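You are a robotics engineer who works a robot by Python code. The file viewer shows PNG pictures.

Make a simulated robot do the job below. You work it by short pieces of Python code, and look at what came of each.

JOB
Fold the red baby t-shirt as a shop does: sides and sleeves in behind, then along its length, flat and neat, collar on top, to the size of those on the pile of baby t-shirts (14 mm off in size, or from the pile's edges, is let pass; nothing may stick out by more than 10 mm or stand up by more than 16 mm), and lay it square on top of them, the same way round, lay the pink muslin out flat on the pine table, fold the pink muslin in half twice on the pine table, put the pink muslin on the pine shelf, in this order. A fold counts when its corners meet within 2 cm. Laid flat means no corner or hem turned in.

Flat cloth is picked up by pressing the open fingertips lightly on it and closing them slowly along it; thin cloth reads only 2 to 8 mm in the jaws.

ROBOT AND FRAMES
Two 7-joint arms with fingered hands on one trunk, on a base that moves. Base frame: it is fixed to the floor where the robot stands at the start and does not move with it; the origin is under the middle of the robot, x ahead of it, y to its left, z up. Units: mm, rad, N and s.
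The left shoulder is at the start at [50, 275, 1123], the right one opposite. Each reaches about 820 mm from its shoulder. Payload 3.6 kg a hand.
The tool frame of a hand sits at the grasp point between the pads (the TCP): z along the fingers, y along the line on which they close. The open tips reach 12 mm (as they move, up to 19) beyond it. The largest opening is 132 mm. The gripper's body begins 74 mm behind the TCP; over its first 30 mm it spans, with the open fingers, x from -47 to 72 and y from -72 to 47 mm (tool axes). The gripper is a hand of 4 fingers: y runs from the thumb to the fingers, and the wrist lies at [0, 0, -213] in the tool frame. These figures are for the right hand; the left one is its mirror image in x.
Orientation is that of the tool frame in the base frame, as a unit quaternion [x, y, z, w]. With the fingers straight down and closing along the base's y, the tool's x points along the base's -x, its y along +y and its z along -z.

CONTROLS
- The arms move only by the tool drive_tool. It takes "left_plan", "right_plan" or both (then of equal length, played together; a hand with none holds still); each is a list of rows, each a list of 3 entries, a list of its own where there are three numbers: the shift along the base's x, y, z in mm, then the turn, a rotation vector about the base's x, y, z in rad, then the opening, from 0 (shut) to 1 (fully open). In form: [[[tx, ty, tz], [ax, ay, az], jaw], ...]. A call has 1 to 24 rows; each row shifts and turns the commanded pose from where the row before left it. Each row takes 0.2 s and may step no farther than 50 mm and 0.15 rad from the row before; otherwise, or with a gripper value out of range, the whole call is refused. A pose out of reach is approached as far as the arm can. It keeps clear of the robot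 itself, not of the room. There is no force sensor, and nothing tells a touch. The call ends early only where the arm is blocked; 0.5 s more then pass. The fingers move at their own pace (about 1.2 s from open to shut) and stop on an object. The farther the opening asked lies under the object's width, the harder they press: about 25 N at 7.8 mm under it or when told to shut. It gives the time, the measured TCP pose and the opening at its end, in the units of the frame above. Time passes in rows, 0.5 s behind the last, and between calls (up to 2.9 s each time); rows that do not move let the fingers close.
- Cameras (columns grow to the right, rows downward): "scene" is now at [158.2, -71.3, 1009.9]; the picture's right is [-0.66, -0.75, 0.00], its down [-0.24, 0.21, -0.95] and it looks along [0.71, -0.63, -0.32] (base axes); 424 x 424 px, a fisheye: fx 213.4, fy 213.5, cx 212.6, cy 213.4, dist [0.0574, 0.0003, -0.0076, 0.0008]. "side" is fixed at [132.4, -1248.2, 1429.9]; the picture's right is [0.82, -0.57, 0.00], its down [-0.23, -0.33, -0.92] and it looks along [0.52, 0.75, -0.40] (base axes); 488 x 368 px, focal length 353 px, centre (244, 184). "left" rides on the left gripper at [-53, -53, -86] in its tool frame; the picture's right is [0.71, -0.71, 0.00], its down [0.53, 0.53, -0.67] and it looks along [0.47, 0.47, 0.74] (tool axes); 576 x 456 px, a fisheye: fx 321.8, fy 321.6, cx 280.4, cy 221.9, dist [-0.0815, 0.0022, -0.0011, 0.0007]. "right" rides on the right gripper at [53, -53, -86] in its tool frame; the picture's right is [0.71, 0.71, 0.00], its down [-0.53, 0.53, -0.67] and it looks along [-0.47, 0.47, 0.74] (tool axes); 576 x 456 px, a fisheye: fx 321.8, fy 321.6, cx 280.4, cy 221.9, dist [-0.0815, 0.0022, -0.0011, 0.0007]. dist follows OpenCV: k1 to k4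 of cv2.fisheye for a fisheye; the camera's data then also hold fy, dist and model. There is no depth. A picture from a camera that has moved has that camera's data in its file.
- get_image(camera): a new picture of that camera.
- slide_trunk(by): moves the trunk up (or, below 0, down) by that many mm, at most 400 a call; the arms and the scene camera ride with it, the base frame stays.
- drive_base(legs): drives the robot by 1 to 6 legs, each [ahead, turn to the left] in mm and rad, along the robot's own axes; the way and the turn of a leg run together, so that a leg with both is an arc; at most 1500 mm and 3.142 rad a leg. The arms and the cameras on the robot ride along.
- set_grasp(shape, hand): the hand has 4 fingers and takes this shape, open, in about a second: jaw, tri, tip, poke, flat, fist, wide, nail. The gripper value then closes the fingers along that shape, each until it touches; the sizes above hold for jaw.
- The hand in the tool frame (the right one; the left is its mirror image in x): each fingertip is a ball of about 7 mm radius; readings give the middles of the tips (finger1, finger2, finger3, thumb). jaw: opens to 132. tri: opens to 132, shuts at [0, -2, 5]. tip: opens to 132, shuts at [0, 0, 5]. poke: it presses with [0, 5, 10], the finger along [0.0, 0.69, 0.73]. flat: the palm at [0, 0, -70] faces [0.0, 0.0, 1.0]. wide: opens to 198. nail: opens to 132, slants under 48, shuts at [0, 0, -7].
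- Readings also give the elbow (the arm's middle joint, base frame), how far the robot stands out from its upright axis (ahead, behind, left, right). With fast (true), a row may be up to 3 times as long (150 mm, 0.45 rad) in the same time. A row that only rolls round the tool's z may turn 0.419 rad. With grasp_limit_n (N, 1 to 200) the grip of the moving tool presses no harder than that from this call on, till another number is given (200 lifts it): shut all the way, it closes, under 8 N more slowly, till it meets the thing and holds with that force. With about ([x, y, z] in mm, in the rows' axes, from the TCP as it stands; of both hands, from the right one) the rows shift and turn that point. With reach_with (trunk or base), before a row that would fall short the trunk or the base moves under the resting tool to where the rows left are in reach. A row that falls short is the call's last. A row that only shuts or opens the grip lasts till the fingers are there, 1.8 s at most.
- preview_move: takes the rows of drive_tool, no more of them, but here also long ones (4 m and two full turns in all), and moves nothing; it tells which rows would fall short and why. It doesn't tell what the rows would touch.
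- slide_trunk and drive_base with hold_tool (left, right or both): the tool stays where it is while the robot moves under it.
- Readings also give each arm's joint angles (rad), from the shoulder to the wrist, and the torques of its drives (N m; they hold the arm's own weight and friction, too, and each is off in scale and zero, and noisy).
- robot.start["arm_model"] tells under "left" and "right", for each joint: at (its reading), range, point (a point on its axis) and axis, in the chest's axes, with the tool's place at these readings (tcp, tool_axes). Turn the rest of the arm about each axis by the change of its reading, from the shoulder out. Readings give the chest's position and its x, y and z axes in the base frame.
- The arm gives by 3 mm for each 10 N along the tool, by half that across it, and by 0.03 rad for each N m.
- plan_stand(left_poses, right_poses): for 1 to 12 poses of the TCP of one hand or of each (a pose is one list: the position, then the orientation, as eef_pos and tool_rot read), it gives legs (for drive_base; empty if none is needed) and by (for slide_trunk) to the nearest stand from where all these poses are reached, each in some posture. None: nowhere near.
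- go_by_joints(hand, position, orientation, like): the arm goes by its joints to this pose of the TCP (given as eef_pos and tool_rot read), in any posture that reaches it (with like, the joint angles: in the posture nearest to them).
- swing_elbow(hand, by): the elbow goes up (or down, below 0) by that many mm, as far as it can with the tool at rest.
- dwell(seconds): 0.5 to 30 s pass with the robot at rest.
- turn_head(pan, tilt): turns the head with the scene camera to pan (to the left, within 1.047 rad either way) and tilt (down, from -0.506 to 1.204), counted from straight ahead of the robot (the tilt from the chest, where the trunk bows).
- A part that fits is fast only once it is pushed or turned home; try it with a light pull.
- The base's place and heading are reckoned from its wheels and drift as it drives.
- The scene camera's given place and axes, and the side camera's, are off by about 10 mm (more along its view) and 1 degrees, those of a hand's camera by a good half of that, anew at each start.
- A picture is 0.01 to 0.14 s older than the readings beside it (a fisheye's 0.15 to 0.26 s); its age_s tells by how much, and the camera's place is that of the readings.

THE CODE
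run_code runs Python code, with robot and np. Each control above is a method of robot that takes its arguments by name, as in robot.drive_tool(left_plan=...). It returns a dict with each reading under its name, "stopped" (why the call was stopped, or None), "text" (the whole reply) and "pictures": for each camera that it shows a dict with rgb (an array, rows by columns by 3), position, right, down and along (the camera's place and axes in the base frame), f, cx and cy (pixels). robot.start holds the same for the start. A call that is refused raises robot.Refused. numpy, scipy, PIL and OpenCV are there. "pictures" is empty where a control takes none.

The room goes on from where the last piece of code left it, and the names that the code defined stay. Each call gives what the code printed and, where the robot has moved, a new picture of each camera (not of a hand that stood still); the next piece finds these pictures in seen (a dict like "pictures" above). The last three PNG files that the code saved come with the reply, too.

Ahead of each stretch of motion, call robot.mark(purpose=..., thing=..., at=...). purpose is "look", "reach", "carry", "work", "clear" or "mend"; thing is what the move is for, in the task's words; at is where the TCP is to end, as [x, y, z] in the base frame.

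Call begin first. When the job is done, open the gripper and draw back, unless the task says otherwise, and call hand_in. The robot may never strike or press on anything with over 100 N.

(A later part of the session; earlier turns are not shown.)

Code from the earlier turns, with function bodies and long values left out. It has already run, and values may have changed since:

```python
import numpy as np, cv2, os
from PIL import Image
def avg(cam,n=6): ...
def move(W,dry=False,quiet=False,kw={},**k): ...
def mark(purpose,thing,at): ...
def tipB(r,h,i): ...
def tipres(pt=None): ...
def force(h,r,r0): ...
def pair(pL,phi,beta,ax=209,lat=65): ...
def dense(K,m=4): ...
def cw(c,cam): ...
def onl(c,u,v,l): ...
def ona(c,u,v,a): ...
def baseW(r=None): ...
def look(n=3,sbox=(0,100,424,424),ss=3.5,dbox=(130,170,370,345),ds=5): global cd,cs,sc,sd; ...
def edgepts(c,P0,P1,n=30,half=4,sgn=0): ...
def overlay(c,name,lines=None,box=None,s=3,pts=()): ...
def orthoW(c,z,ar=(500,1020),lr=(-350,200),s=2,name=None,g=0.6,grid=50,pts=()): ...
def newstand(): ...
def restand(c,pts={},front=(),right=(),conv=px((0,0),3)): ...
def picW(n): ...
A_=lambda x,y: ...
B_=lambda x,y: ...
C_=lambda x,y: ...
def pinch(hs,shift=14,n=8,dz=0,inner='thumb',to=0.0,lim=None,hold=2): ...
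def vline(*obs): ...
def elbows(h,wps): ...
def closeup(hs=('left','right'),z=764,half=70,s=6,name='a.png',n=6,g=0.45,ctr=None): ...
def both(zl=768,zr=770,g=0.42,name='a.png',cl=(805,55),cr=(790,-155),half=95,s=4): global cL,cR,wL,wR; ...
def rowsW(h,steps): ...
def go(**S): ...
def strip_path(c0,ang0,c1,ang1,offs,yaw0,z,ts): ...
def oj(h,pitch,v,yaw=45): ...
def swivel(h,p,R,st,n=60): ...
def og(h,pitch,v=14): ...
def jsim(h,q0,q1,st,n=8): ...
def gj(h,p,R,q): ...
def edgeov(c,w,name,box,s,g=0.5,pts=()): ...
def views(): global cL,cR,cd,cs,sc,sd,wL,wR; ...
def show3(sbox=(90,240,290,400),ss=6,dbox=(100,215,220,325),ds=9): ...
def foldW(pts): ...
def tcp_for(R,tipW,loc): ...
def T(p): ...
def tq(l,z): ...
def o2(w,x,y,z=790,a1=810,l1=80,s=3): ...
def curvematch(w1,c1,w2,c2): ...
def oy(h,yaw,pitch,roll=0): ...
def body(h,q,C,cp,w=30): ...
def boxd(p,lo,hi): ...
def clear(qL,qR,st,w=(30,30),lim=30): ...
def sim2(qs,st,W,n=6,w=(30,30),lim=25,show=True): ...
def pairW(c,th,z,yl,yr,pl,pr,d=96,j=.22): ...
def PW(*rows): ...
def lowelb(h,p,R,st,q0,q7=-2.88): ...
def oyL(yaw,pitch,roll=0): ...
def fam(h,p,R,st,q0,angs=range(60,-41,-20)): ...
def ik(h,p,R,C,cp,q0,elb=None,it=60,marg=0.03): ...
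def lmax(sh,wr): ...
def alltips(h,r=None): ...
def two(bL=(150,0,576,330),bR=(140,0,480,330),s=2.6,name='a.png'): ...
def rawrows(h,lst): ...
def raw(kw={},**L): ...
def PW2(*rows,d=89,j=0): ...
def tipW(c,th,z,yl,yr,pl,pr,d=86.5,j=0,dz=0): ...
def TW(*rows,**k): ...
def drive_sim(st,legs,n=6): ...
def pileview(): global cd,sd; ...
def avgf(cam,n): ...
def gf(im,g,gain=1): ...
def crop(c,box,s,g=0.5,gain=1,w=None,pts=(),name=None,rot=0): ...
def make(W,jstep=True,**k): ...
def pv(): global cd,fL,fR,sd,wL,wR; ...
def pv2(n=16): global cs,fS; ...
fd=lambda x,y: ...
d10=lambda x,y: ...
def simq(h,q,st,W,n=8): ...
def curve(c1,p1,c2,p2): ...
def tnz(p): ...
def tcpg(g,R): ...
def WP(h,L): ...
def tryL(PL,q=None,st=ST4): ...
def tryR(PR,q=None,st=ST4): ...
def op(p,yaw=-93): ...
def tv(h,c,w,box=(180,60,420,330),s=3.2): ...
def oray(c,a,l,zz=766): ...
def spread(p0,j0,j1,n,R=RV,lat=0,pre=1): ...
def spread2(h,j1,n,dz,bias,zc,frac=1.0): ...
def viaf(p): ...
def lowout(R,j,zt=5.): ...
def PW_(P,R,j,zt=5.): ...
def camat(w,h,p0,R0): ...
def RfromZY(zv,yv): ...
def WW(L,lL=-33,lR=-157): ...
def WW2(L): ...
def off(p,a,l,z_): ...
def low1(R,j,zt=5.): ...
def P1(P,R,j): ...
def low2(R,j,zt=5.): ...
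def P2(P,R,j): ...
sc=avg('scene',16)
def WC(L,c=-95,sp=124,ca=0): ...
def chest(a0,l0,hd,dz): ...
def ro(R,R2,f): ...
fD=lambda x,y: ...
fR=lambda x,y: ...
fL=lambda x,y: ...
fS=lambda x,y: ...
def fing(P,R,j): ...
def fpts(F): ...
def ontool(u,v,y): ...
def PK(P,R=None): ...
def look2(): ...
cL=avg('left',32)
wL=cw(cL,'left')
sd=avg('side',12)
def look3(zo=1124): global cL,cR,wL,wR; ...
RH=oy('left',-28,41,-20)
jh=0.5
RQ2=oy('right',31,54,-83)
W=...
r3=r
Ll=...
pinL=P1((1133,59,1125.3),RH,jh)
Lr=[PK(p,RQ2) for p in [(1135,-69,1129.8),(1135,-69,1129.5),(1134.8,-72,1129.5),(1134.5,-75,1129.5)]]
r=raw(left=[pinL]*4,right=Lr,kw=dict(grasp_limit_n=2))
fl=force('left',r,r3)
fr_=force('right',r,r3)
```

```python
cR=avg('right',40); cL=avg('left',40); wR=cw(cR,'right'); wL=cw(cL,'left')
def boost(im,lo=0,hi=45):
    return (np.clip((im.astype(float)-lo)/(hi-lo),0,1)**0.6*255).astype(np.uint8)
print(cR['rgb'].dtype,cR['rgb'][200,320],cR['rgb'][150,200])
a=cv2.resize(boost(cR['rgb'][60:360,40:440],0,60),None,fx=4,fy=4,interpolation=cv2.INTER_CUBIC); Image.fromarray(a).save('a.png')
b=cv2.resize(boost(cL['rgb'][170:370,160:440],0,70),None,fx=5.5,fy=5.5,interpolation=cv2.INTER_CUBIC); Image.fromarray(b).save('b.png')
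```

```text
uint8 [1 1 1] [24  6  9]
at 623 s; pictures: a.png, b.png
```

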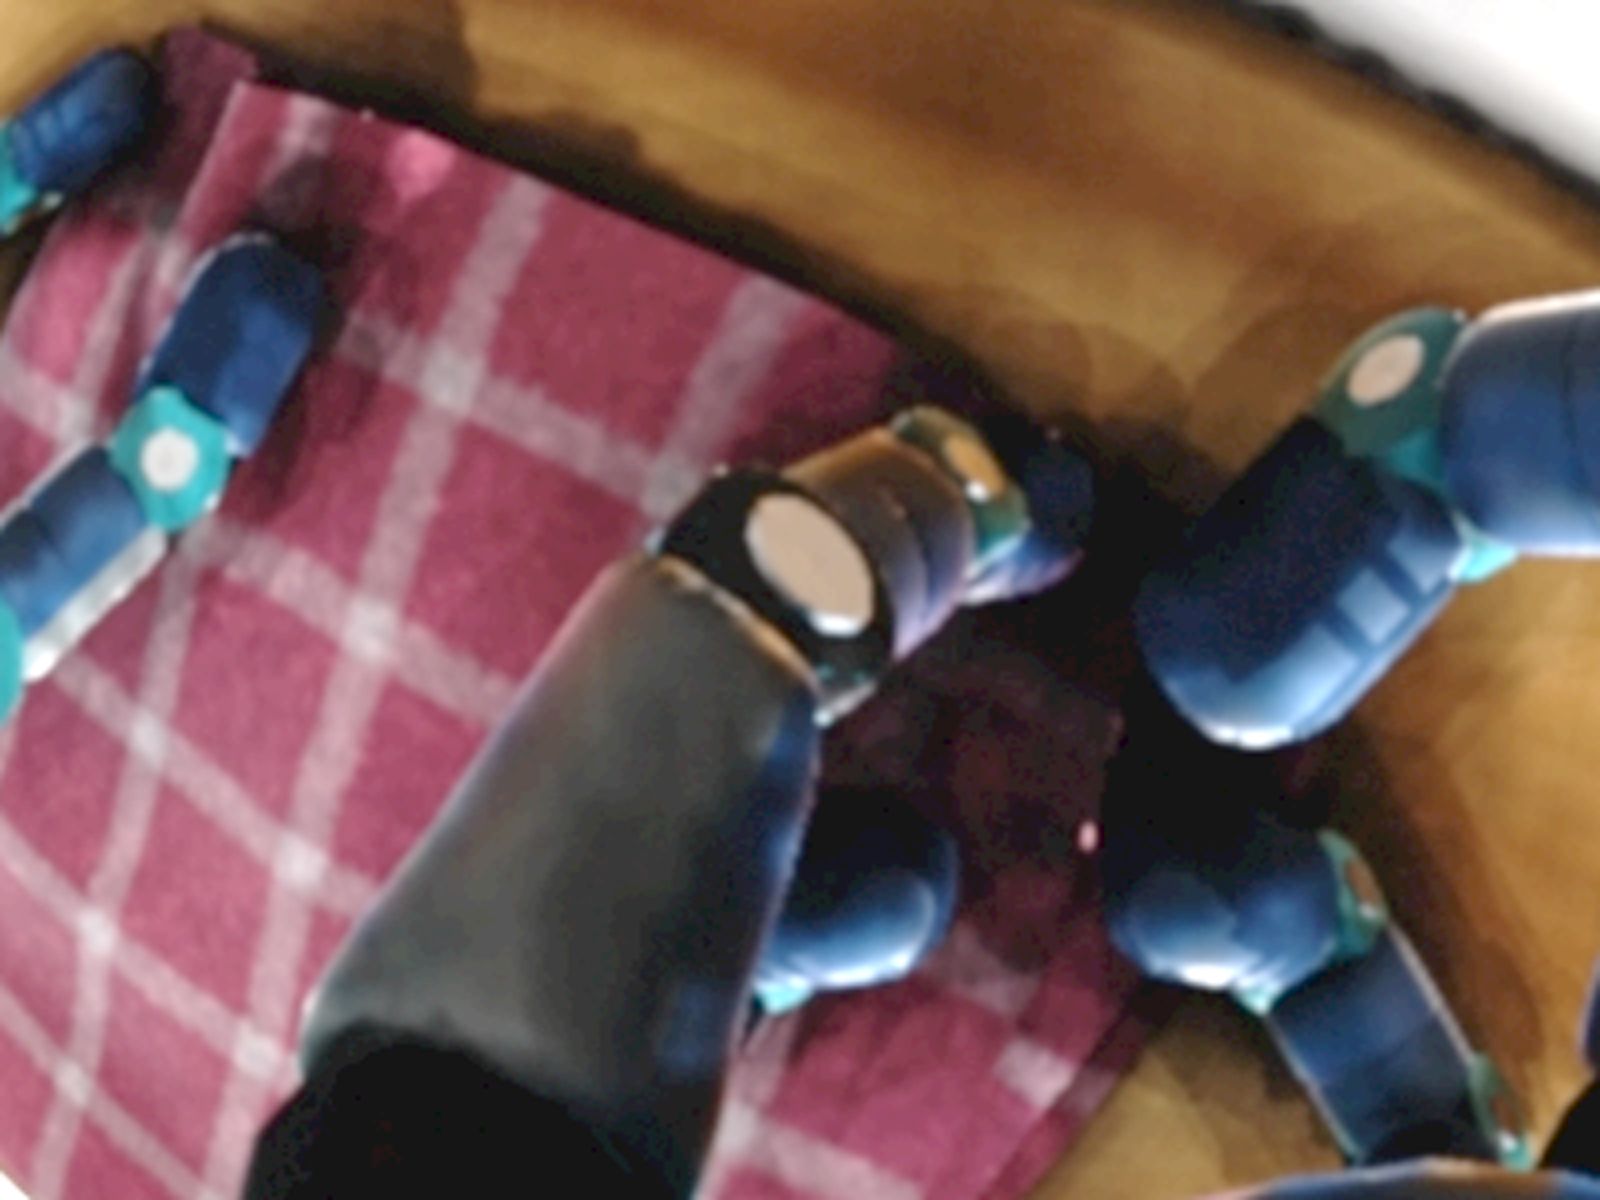

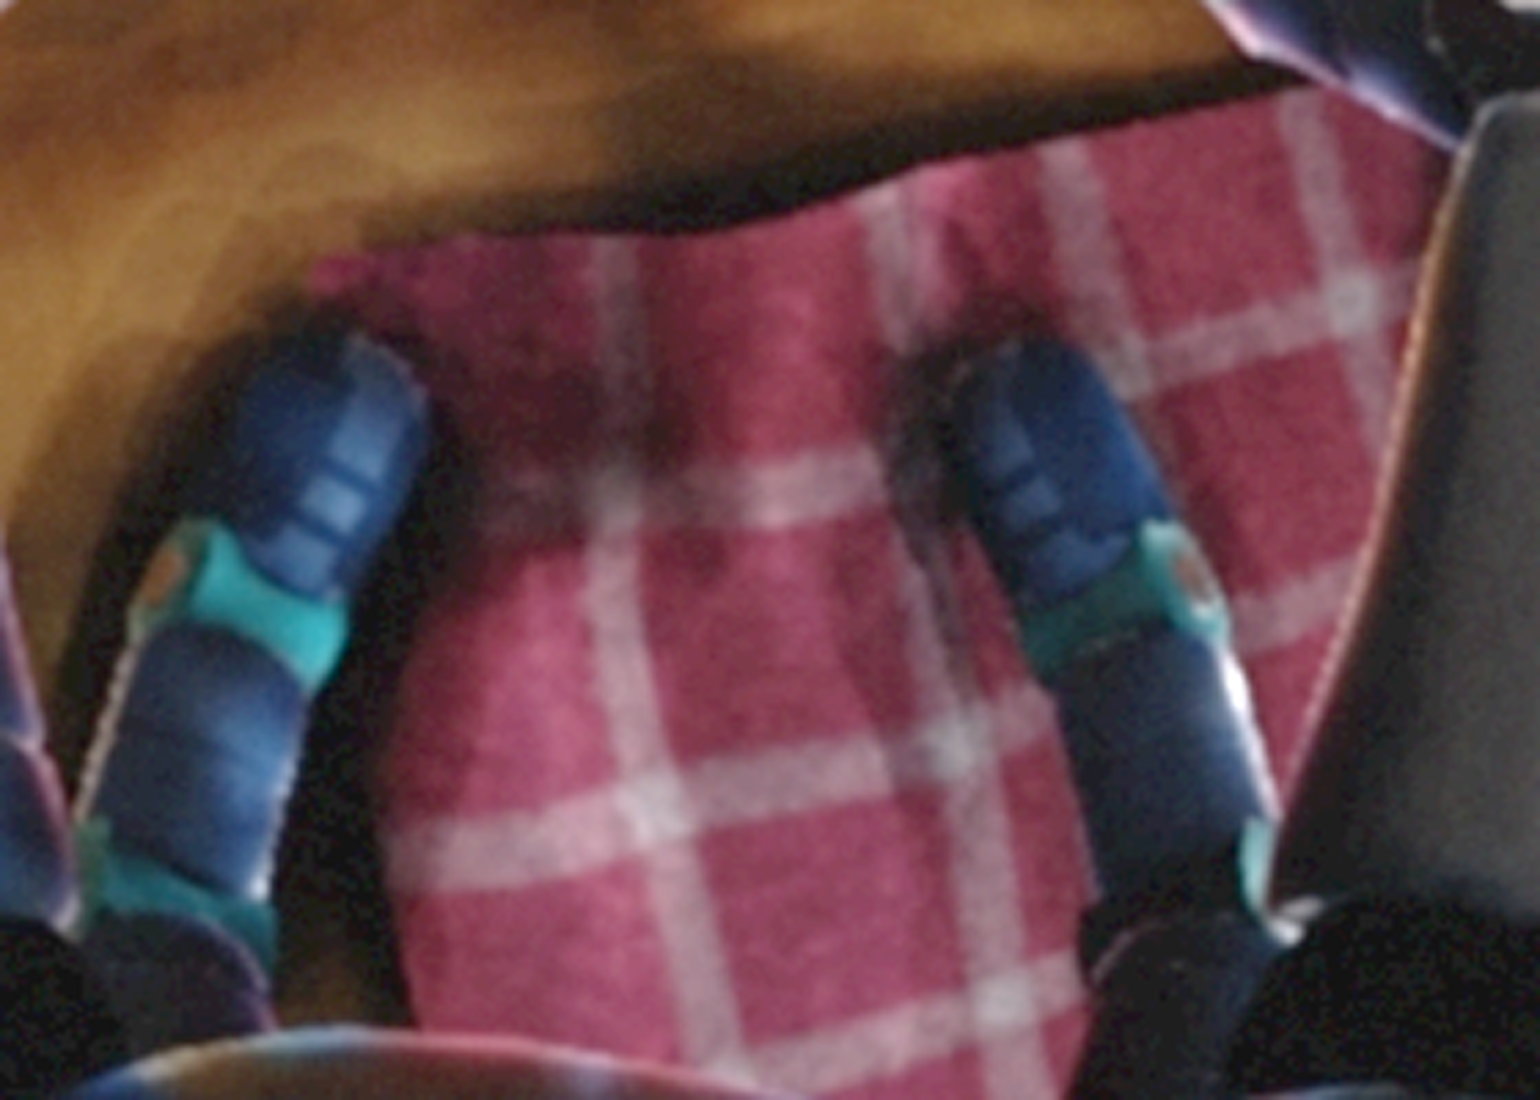

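```python
pinL=P1((1133,59,1124.5),RH,jh)
Lr=[PK(p,RQ2) for p in [(1134.5,-75,1128.3),(1134.5,-77,1128.3),(1134.4,-79,1128.3),(1134.3,-81,1128.3)]]
r=raw(left=[pinL]*4,right=Lr,kw=dict(grasp_limit_n=2))
fl=force('left',r,r3); fr_=force('right',r,r3)
print(fl.round(1),fr_.round(1),np.round(alltips('left')[1],1),np.round(alltips('right')[3],1))
def look4(zo=1124,ar=(1030,1165)):
    global cR,cL,wR,wL
    views(); cR=avg('right',24); cL=avg('left',24)
    a=crop(sc,(110,105,230,160),11,g=0.6); b=crop(sd,(285,120,405,175),11,g=0.5)
    Image.fromarray(np.vstack([a,b])).save('a.png')
    o=[]
    for c,h in ((cL,'left'),(cR,'right')):
        c2=dict(c); hi=np.percentile(c['rgb'][130:330,160:420].max(2),97); c2['rgb']=boost(c['rgb'],0,hi*1.1)
        o.append(orthoW(cw(c2,h),zo,ar=ar,lr=(-130,85),s=6,g=1,grid=10))
    wR=cw(cR,'right'); wL=cw(cL,'left')
    Image.fromarray(np.vstack(o)).save('o.png'); print(wL['position'],wR['position'])
look4()
```

```text
t 623.9 stopped None
left tcp [1143.2   35.  1158.1] z [ 0.67 -0.35 -0.66] y [-0.33  0.65 -0.68] w 64.5 elb [ 718.  171. 1296.] q [ 1.24 -0.09  0.26  0.53  0.19 -0.87  2.34]
    tips [[0.8, 39.3, 4.6], [-0.2, -38.8, 5.8]] tq [12.05  2.27 -0.07  1.73 -0.18 -0.27  0.09]
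right tcp [1130.9  -83.4 1134.3] z [ 0.5   0.3  -0.81] y [-0.23 -0.86 -0.46] w 0.0 elb [ 762. -269. 1336.] q [ 1.35  0.23 -0.98  0.5  -1.93  0.89 -0.68]
    tips [[0.0, 18.7, -27.9], [-0.4, 0.6, 6.4]] tq [14.23  4.23  3.1   0.5  -0.02  0.33 -0.02]
[-0.3 -0.9  4.6] [0.7 0.6 3.2] [1132.9   58.5 1128. ] [1133.6  -81.8 1128.7]
[1133.66   68.62 1270.57] [1133.94  -84.27 1245.95]
at 624 s; pictures: scene, right, side, a.png, o.png
```

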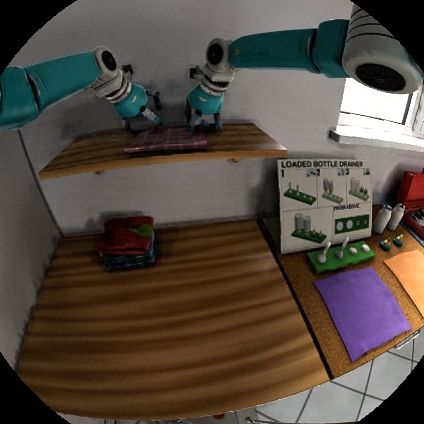

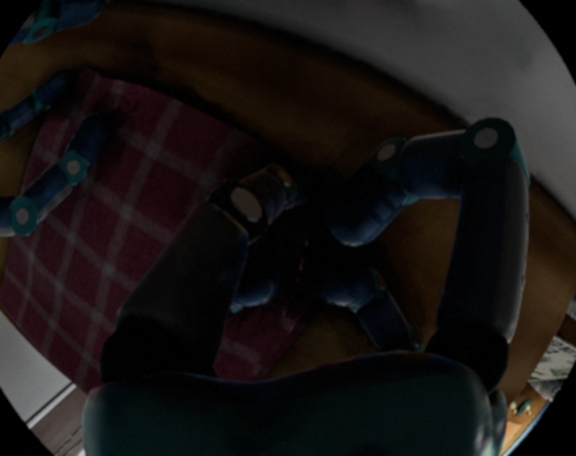

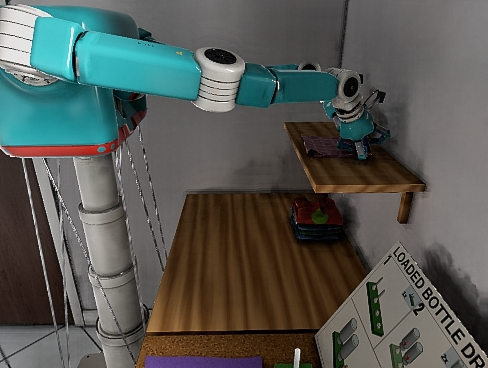

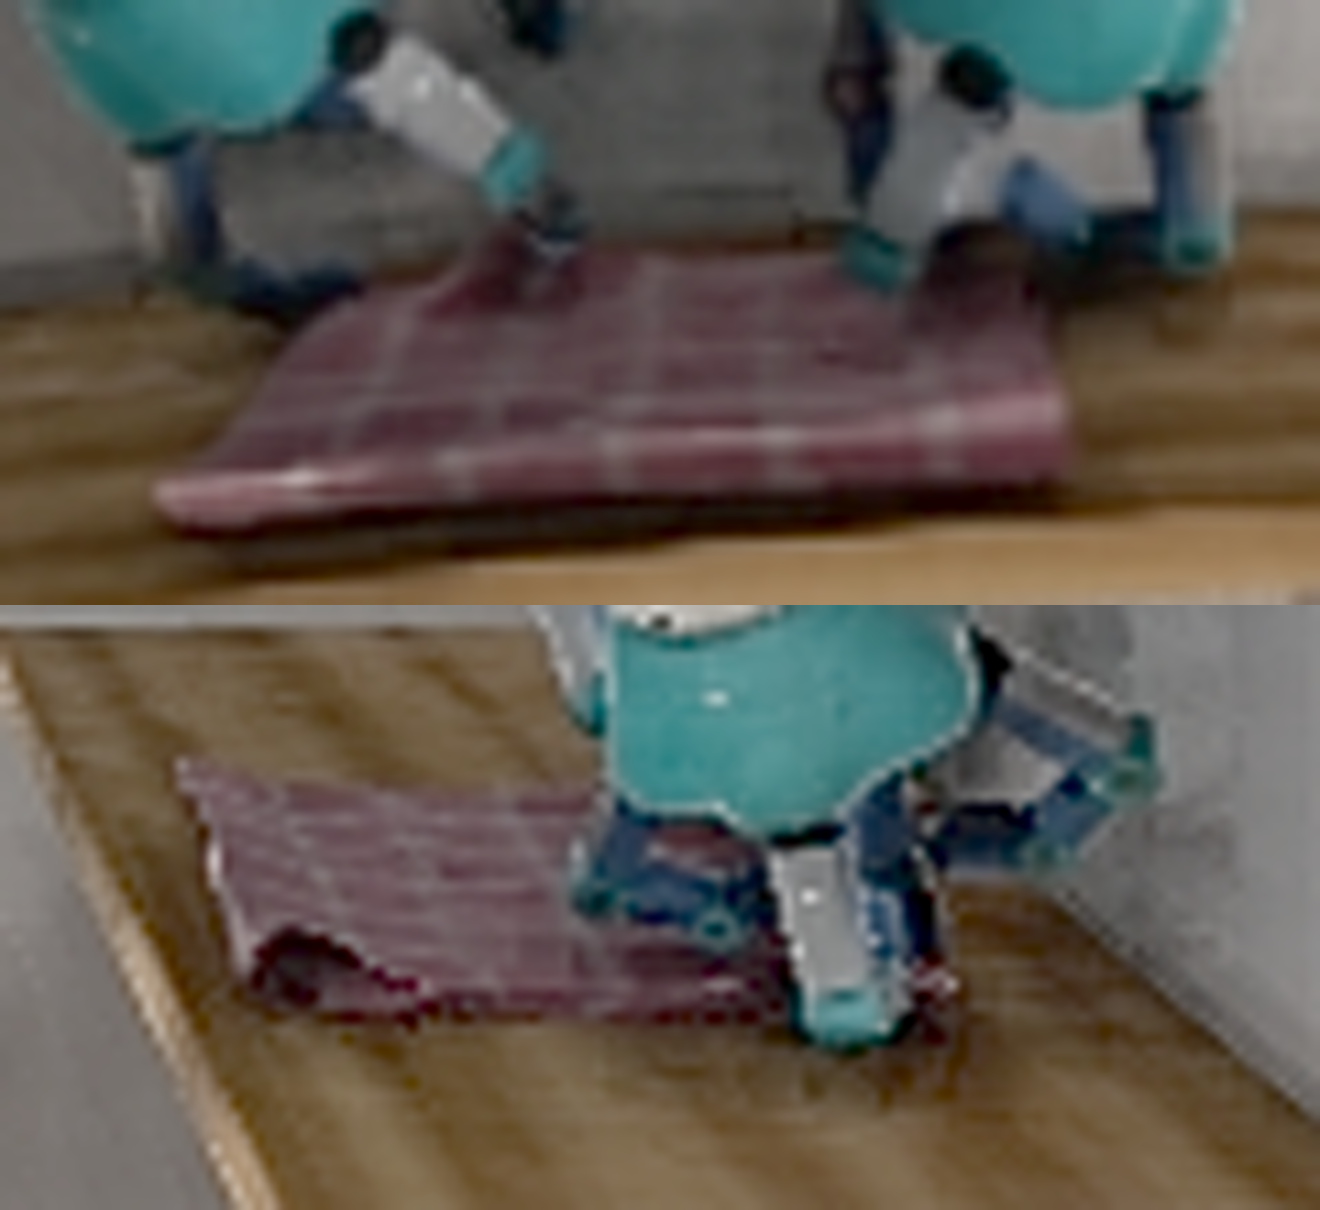

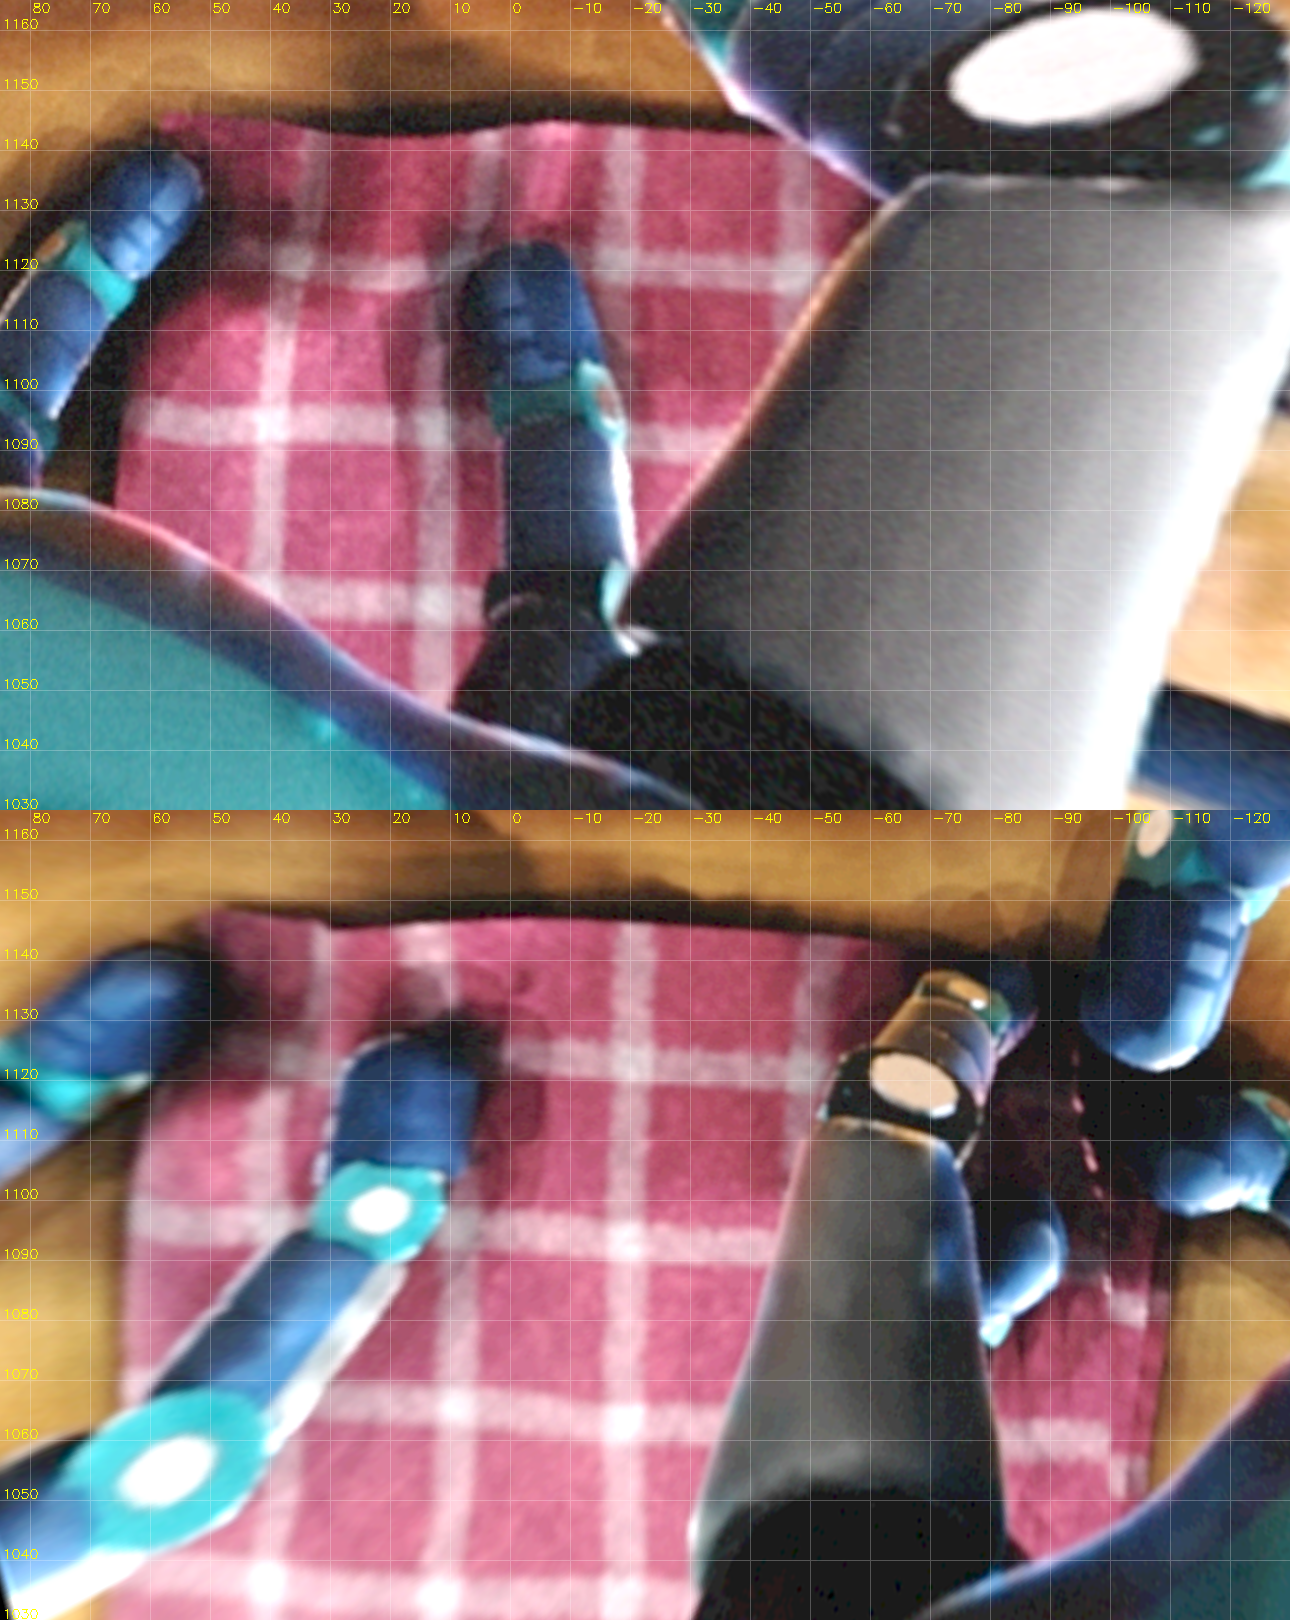

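```python
Lr=[PK(p,RQ2) for p in [(1134.2,-83,1128.3),(1134.1,-85,1128.3),(1134,-86.5,1128.3)]]
r=raw(right=Lr,kw=dict(grasp_limit_n=2))
fl=force('left',r,r3); fr_=force('right',r,r3)
print(fl.round(1),fr_.round(1),np.round(alltips('left')[1],1),np.round(alltips('right')[3],1))
look4()
```

```text
t 625.0 stopped None
right tcp [1130.8  -89.5 1134.1] z [ 0.5   0.3  -0.81] y [-0.23 -0.86 -0.46] w 0.0 elb [ 763. -278. 1334.] q [ 1.34  0.26 -0.98  0.54 -1.94  0.89 -0.67]
    tips [[0.0, 18.7, -27.9], [0.3, 0.5, 4.7]] tq [14.27  4.18  3.28  0.75 -0.06  0.38 -0.04]
[ 1.1 -1.7  4.7] [1.3 0.6 2.8] [1132.8   58.3 1128.4] [1133.3  -88.6 1130.2]
[1133.67   68.26 1270.97] [1133.7   -90.27 1245.94]
at 625 s; pictures: scene, right, side, a.png, o.png
```

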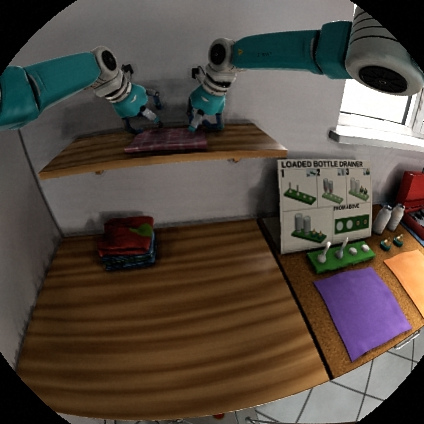

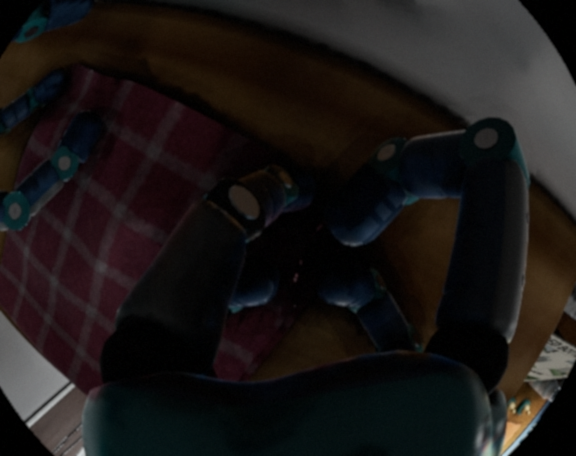

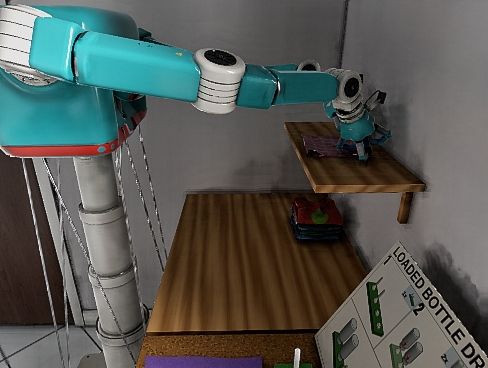

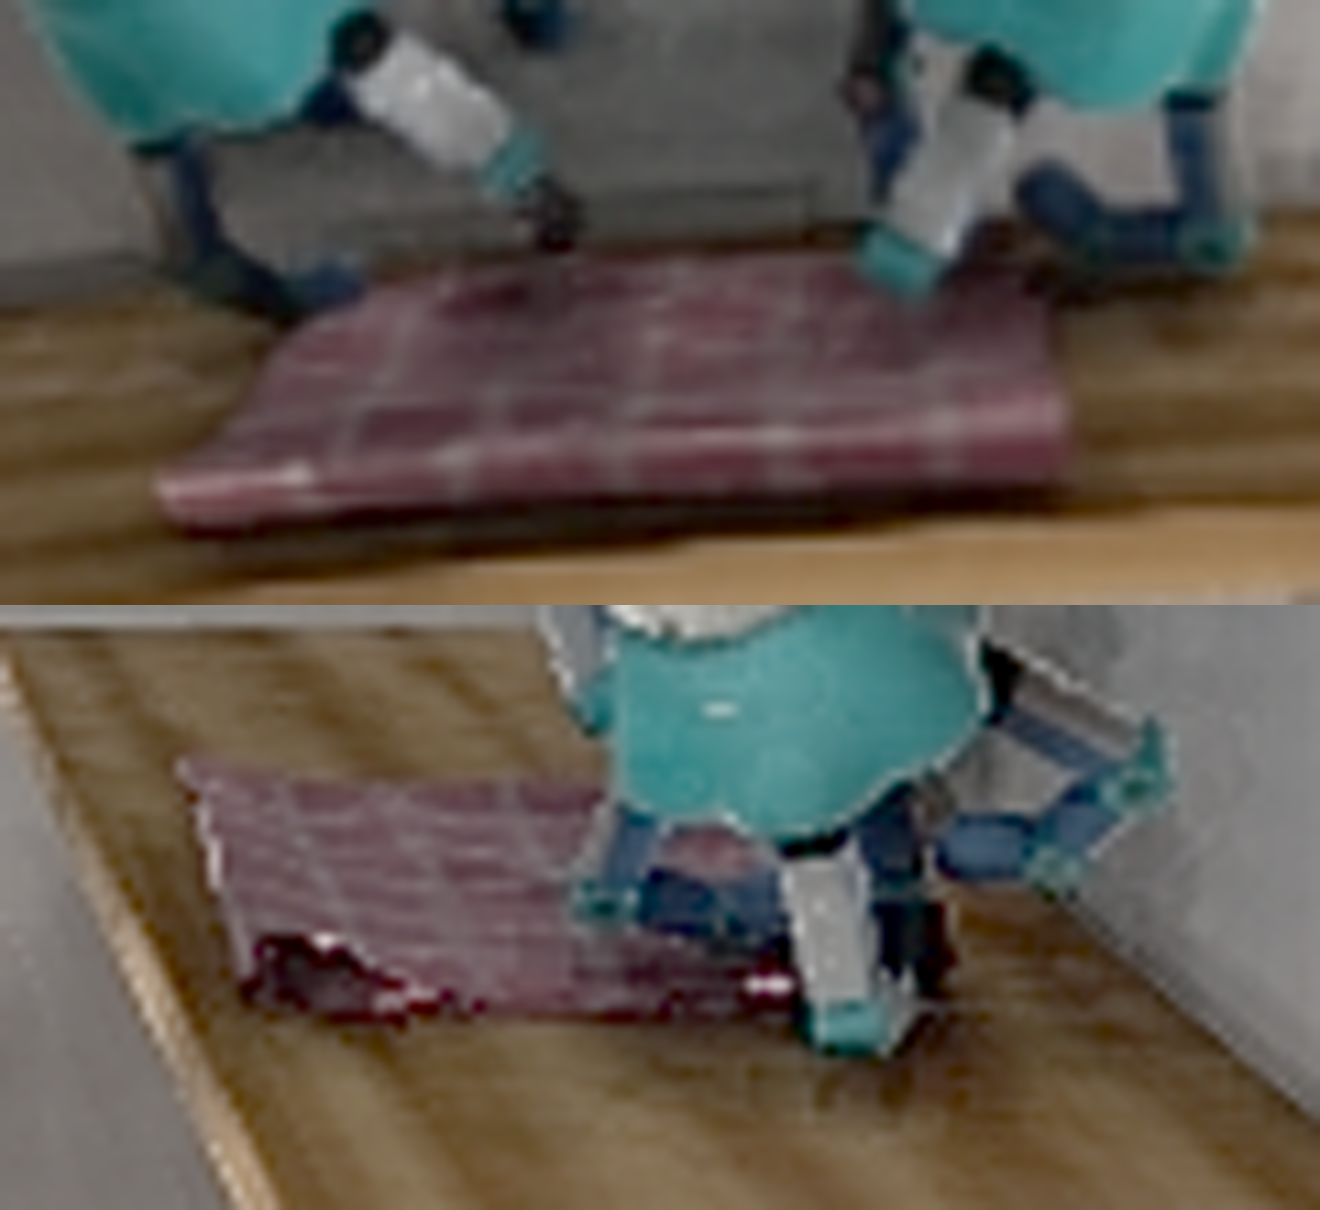

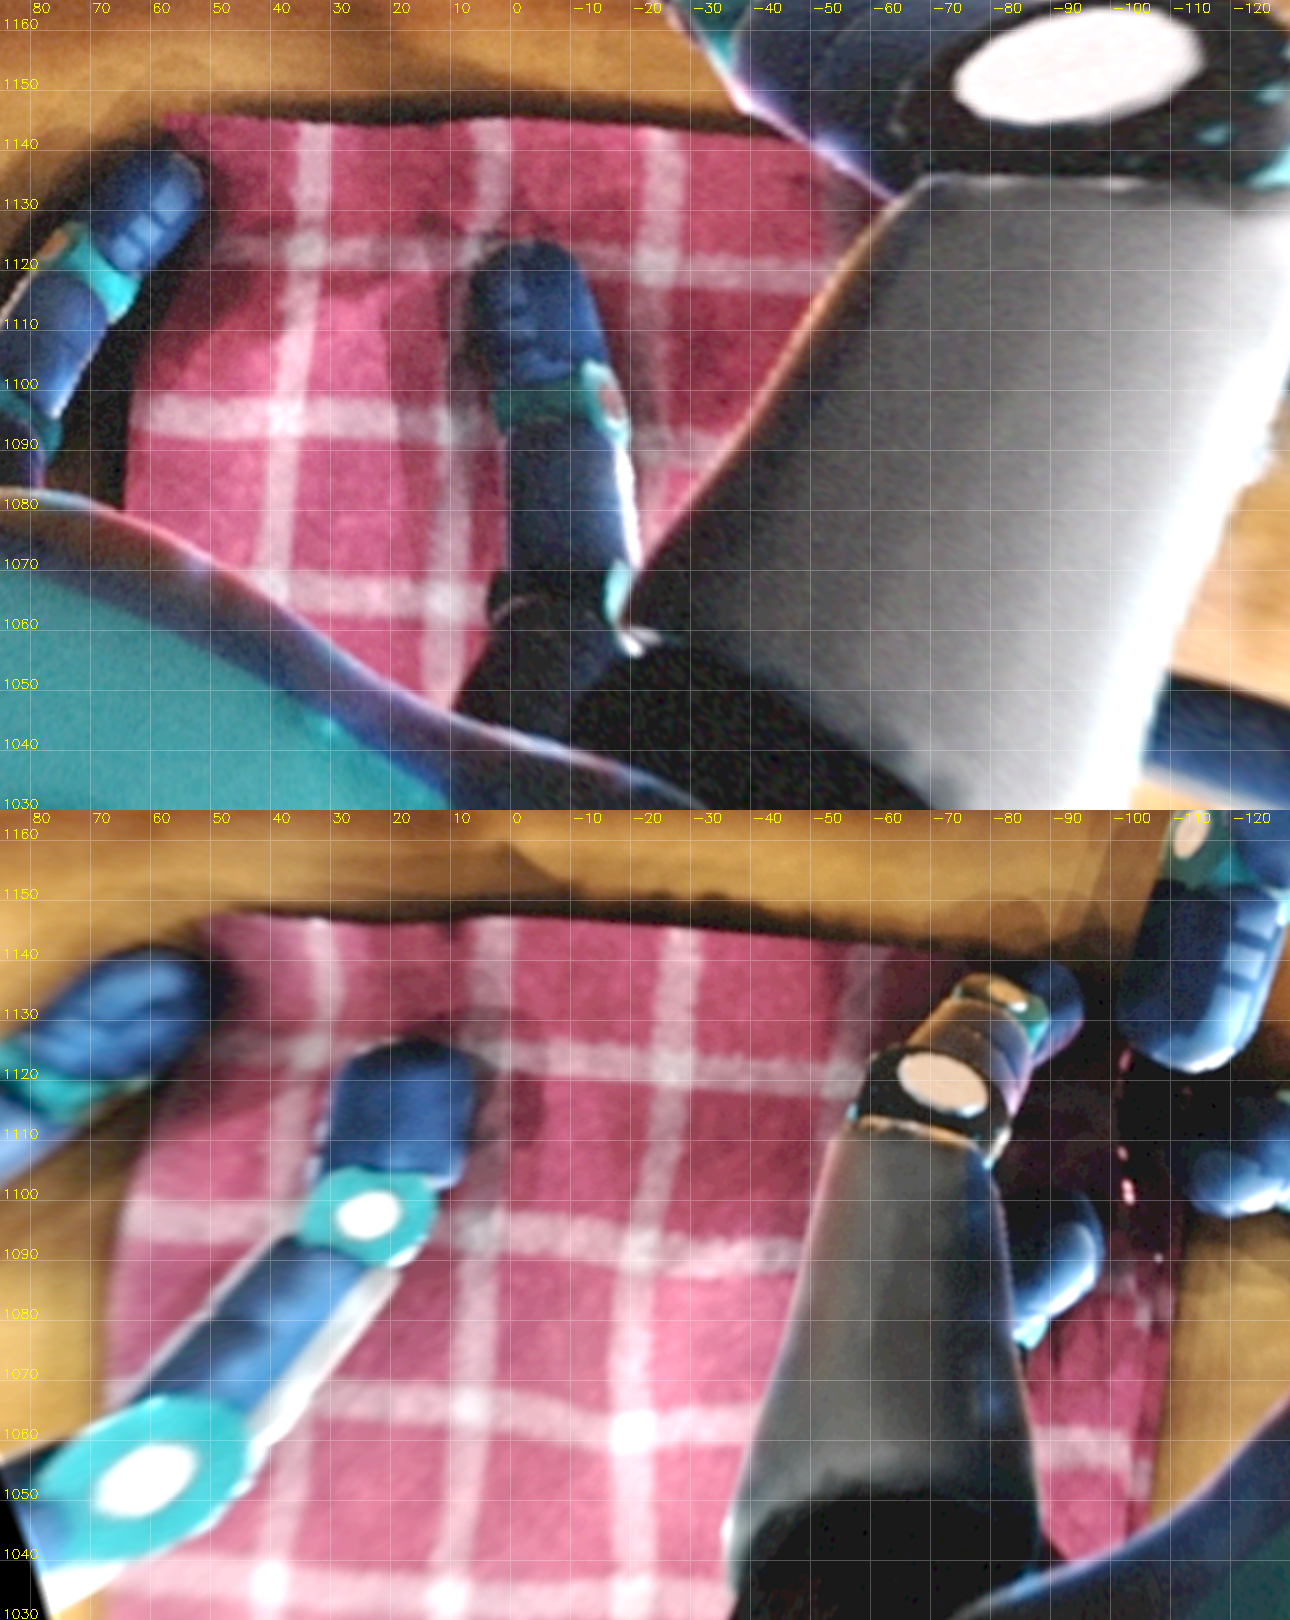

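```python
hold=PK((1134,-86.5,1128.3),RQ2)
Ll=[P1(p,RH,jh) for p in [(1133,59,1129),(1133,60,1135),(1132,62,1143),(1130,66,1150),(1128,70,1154),(1126,74,1156)]]
Lr=[hold,hold,hold,PK((1134,-86.5,1133),RQ2),PK((1134,-86.5,1141),RQ2),PK((1133,-88,1152),RQ2)]
mark('clear','pink muslin',(1101,-152,1190))
r=raw(left=Ll,right=Lr,kw=dict(grasp_limit_n=2))
RV2=oy('right',48,34,-45)
W={'left':[P1((1108,96,1160),oy('left',-33,40,-45),jh)],'right':[((1106,-150,1182),RV2,0.5)]}
r=move(W,step=25,kw=dict(grasp_limit_n=2))
look4(ar=(960,1165))
```

```text
t 626.7 stopped None
left tcp [1135.9   50.1 1185.6] z [ 0.67 -0.35 -0.66] y [-0.33  0.65 -0.68] w 65.1 elb [ 713.  176. 1278.] q [ 1.18 -0.09  0.25  0.75  0.18 -1.03  2.35]
    tips [[-0.2, 39.6, 5.6], [-0.2, -38.8, 5.8]] tq [15.35  2.05 -0.32  4.1   0.09  0.5  -0.01]
right tcp [1130.   -91.2 1156.2] z [ 0.5   0.3  -0.81] y [-0.23 -0.86 -0.46] w 0.0 elb [ 766. -290. 1343.] q [ 1.36  0.3  -0.98  0.62 -1.94  0.94 -0.62]
    tips [[0.0, 18.7, -27.9], [0.3, 0.5, 4.7]] tq [16.42  4.52  3.96  1.58 -0.01 -0.21  0.03]
t 629.0 stopped None
left tcp [1126.8   84.1 1193.4] z [ 0.64 -0.41 -0.65] y [-0.54  0.35 -0.76] w 64.8 elb [ 708.  187. 1265.] q [ 1.13 -0.08  0.39  0.87  0.22 -1.16  2.58]
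    tips [[-0.2, 39.6, 5.6], [-0.2, -38.8, 5.8]] tq [15.34  1.89 -0.81  4.04  0.16  0.46  0.04]
right tcp [1106.9 -150.  1181.3] z [ 0.55  0.62 -0.56] y [-0.37 -0.42 -0.83] w 0.0 elb [ 732. -416. 1283.] q [ 1.03  0.61 -0.74  1.11 -1.75  0.76 -0.39]
    tips [[0.0, 18.7, -27.9], [0.3, 0.5, 4.7]] tq [15.82  4.87  5.9   2.47  0.25 -0.44 -0.02]
[1124.81  148.02 1292.42] [1108.95 -212.32 1274.11]
at 629 s; pictures: scene, right, left, side, a.png
```

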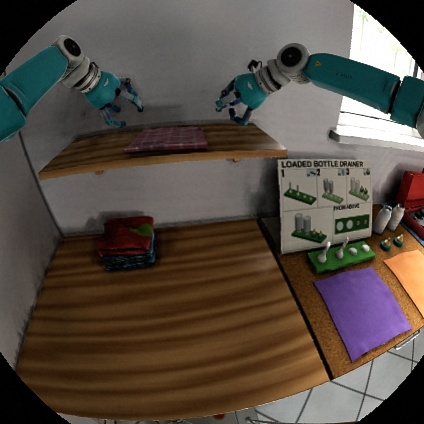

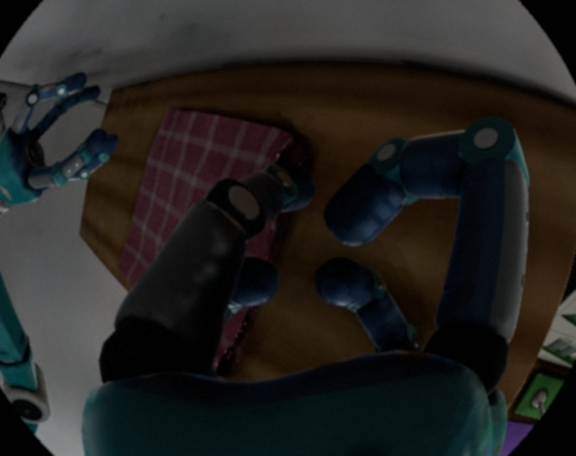

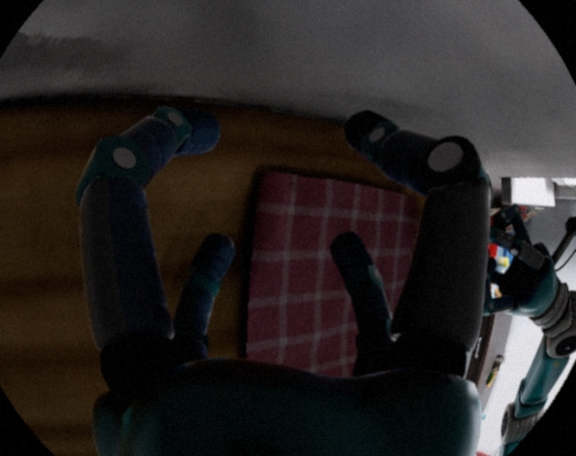

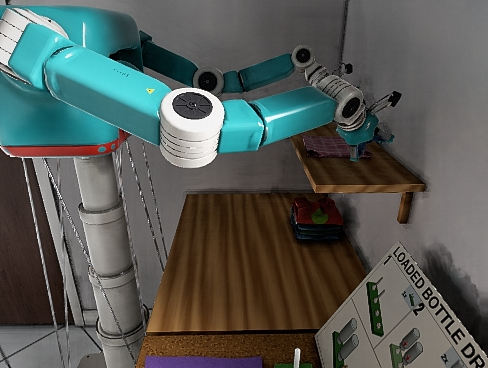

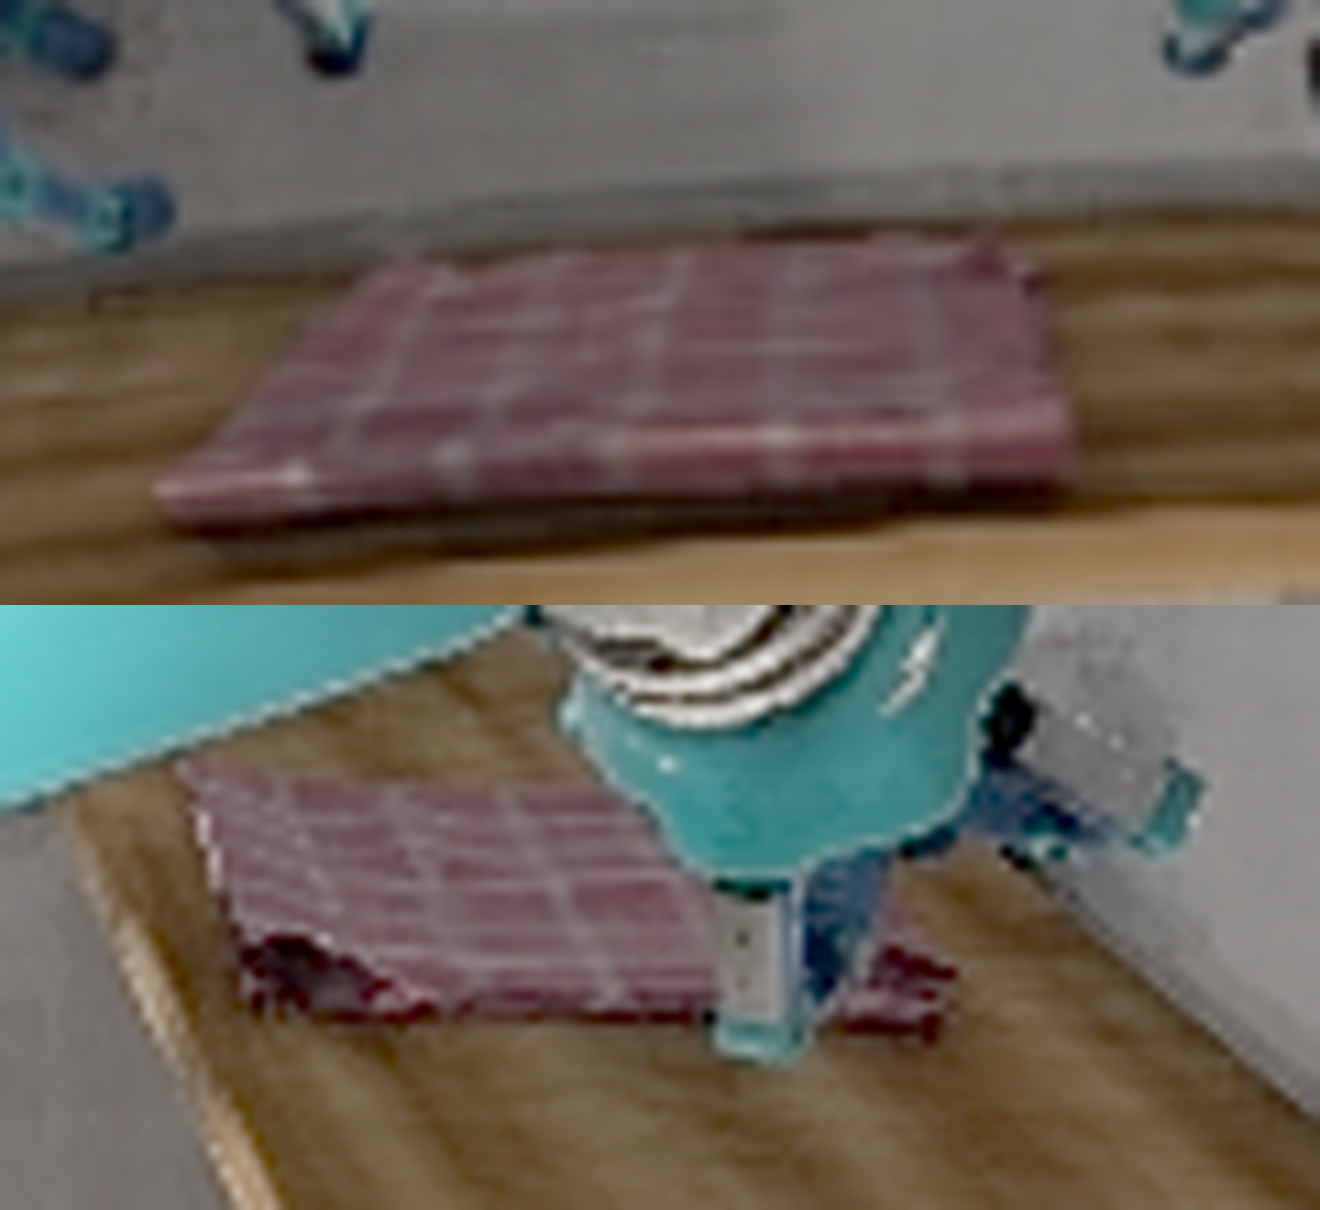

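```python
def bw(c,h,pc=97,box=(130,330,160,420)):
    c2=dict(c); hi=np.percentile(c['rgb'][box[0]:box[1],box[2]:box[3]].max(2),pc); c2['rgb']=boost(c['rgb'],0,hi*1.1); return cw(c2,h)
cR=avg('right',40); cL=avg('left',40); bL=bw(cL,'left'); bR=bw(cR,'right')
a=orthoW(bL,1124,ar=(1080,1165),lr=(-5,85),s=9,g=1,grid=10)
b=orthoW(bR,1124,ar=(1080,1165),lr=(-135,-45),s=9,g=1,grid=10)
Image.fromarray(np.hstack([a,b])).save('o1.png')
orthoW(bL,1124,ar=(1020,1165),lr=(-135,85),s=6,g=1,grid=10,name='o2.png')
Image.fromarray(cv2.resize(bR['rgb'][90:390,140:350],None,fx=4,fy=4,interpolation=cv2.INTER_CUBIC)).save('o3.png')
```

```text
at 629 s; pictures: o1.png, o2.png, o3.png
```

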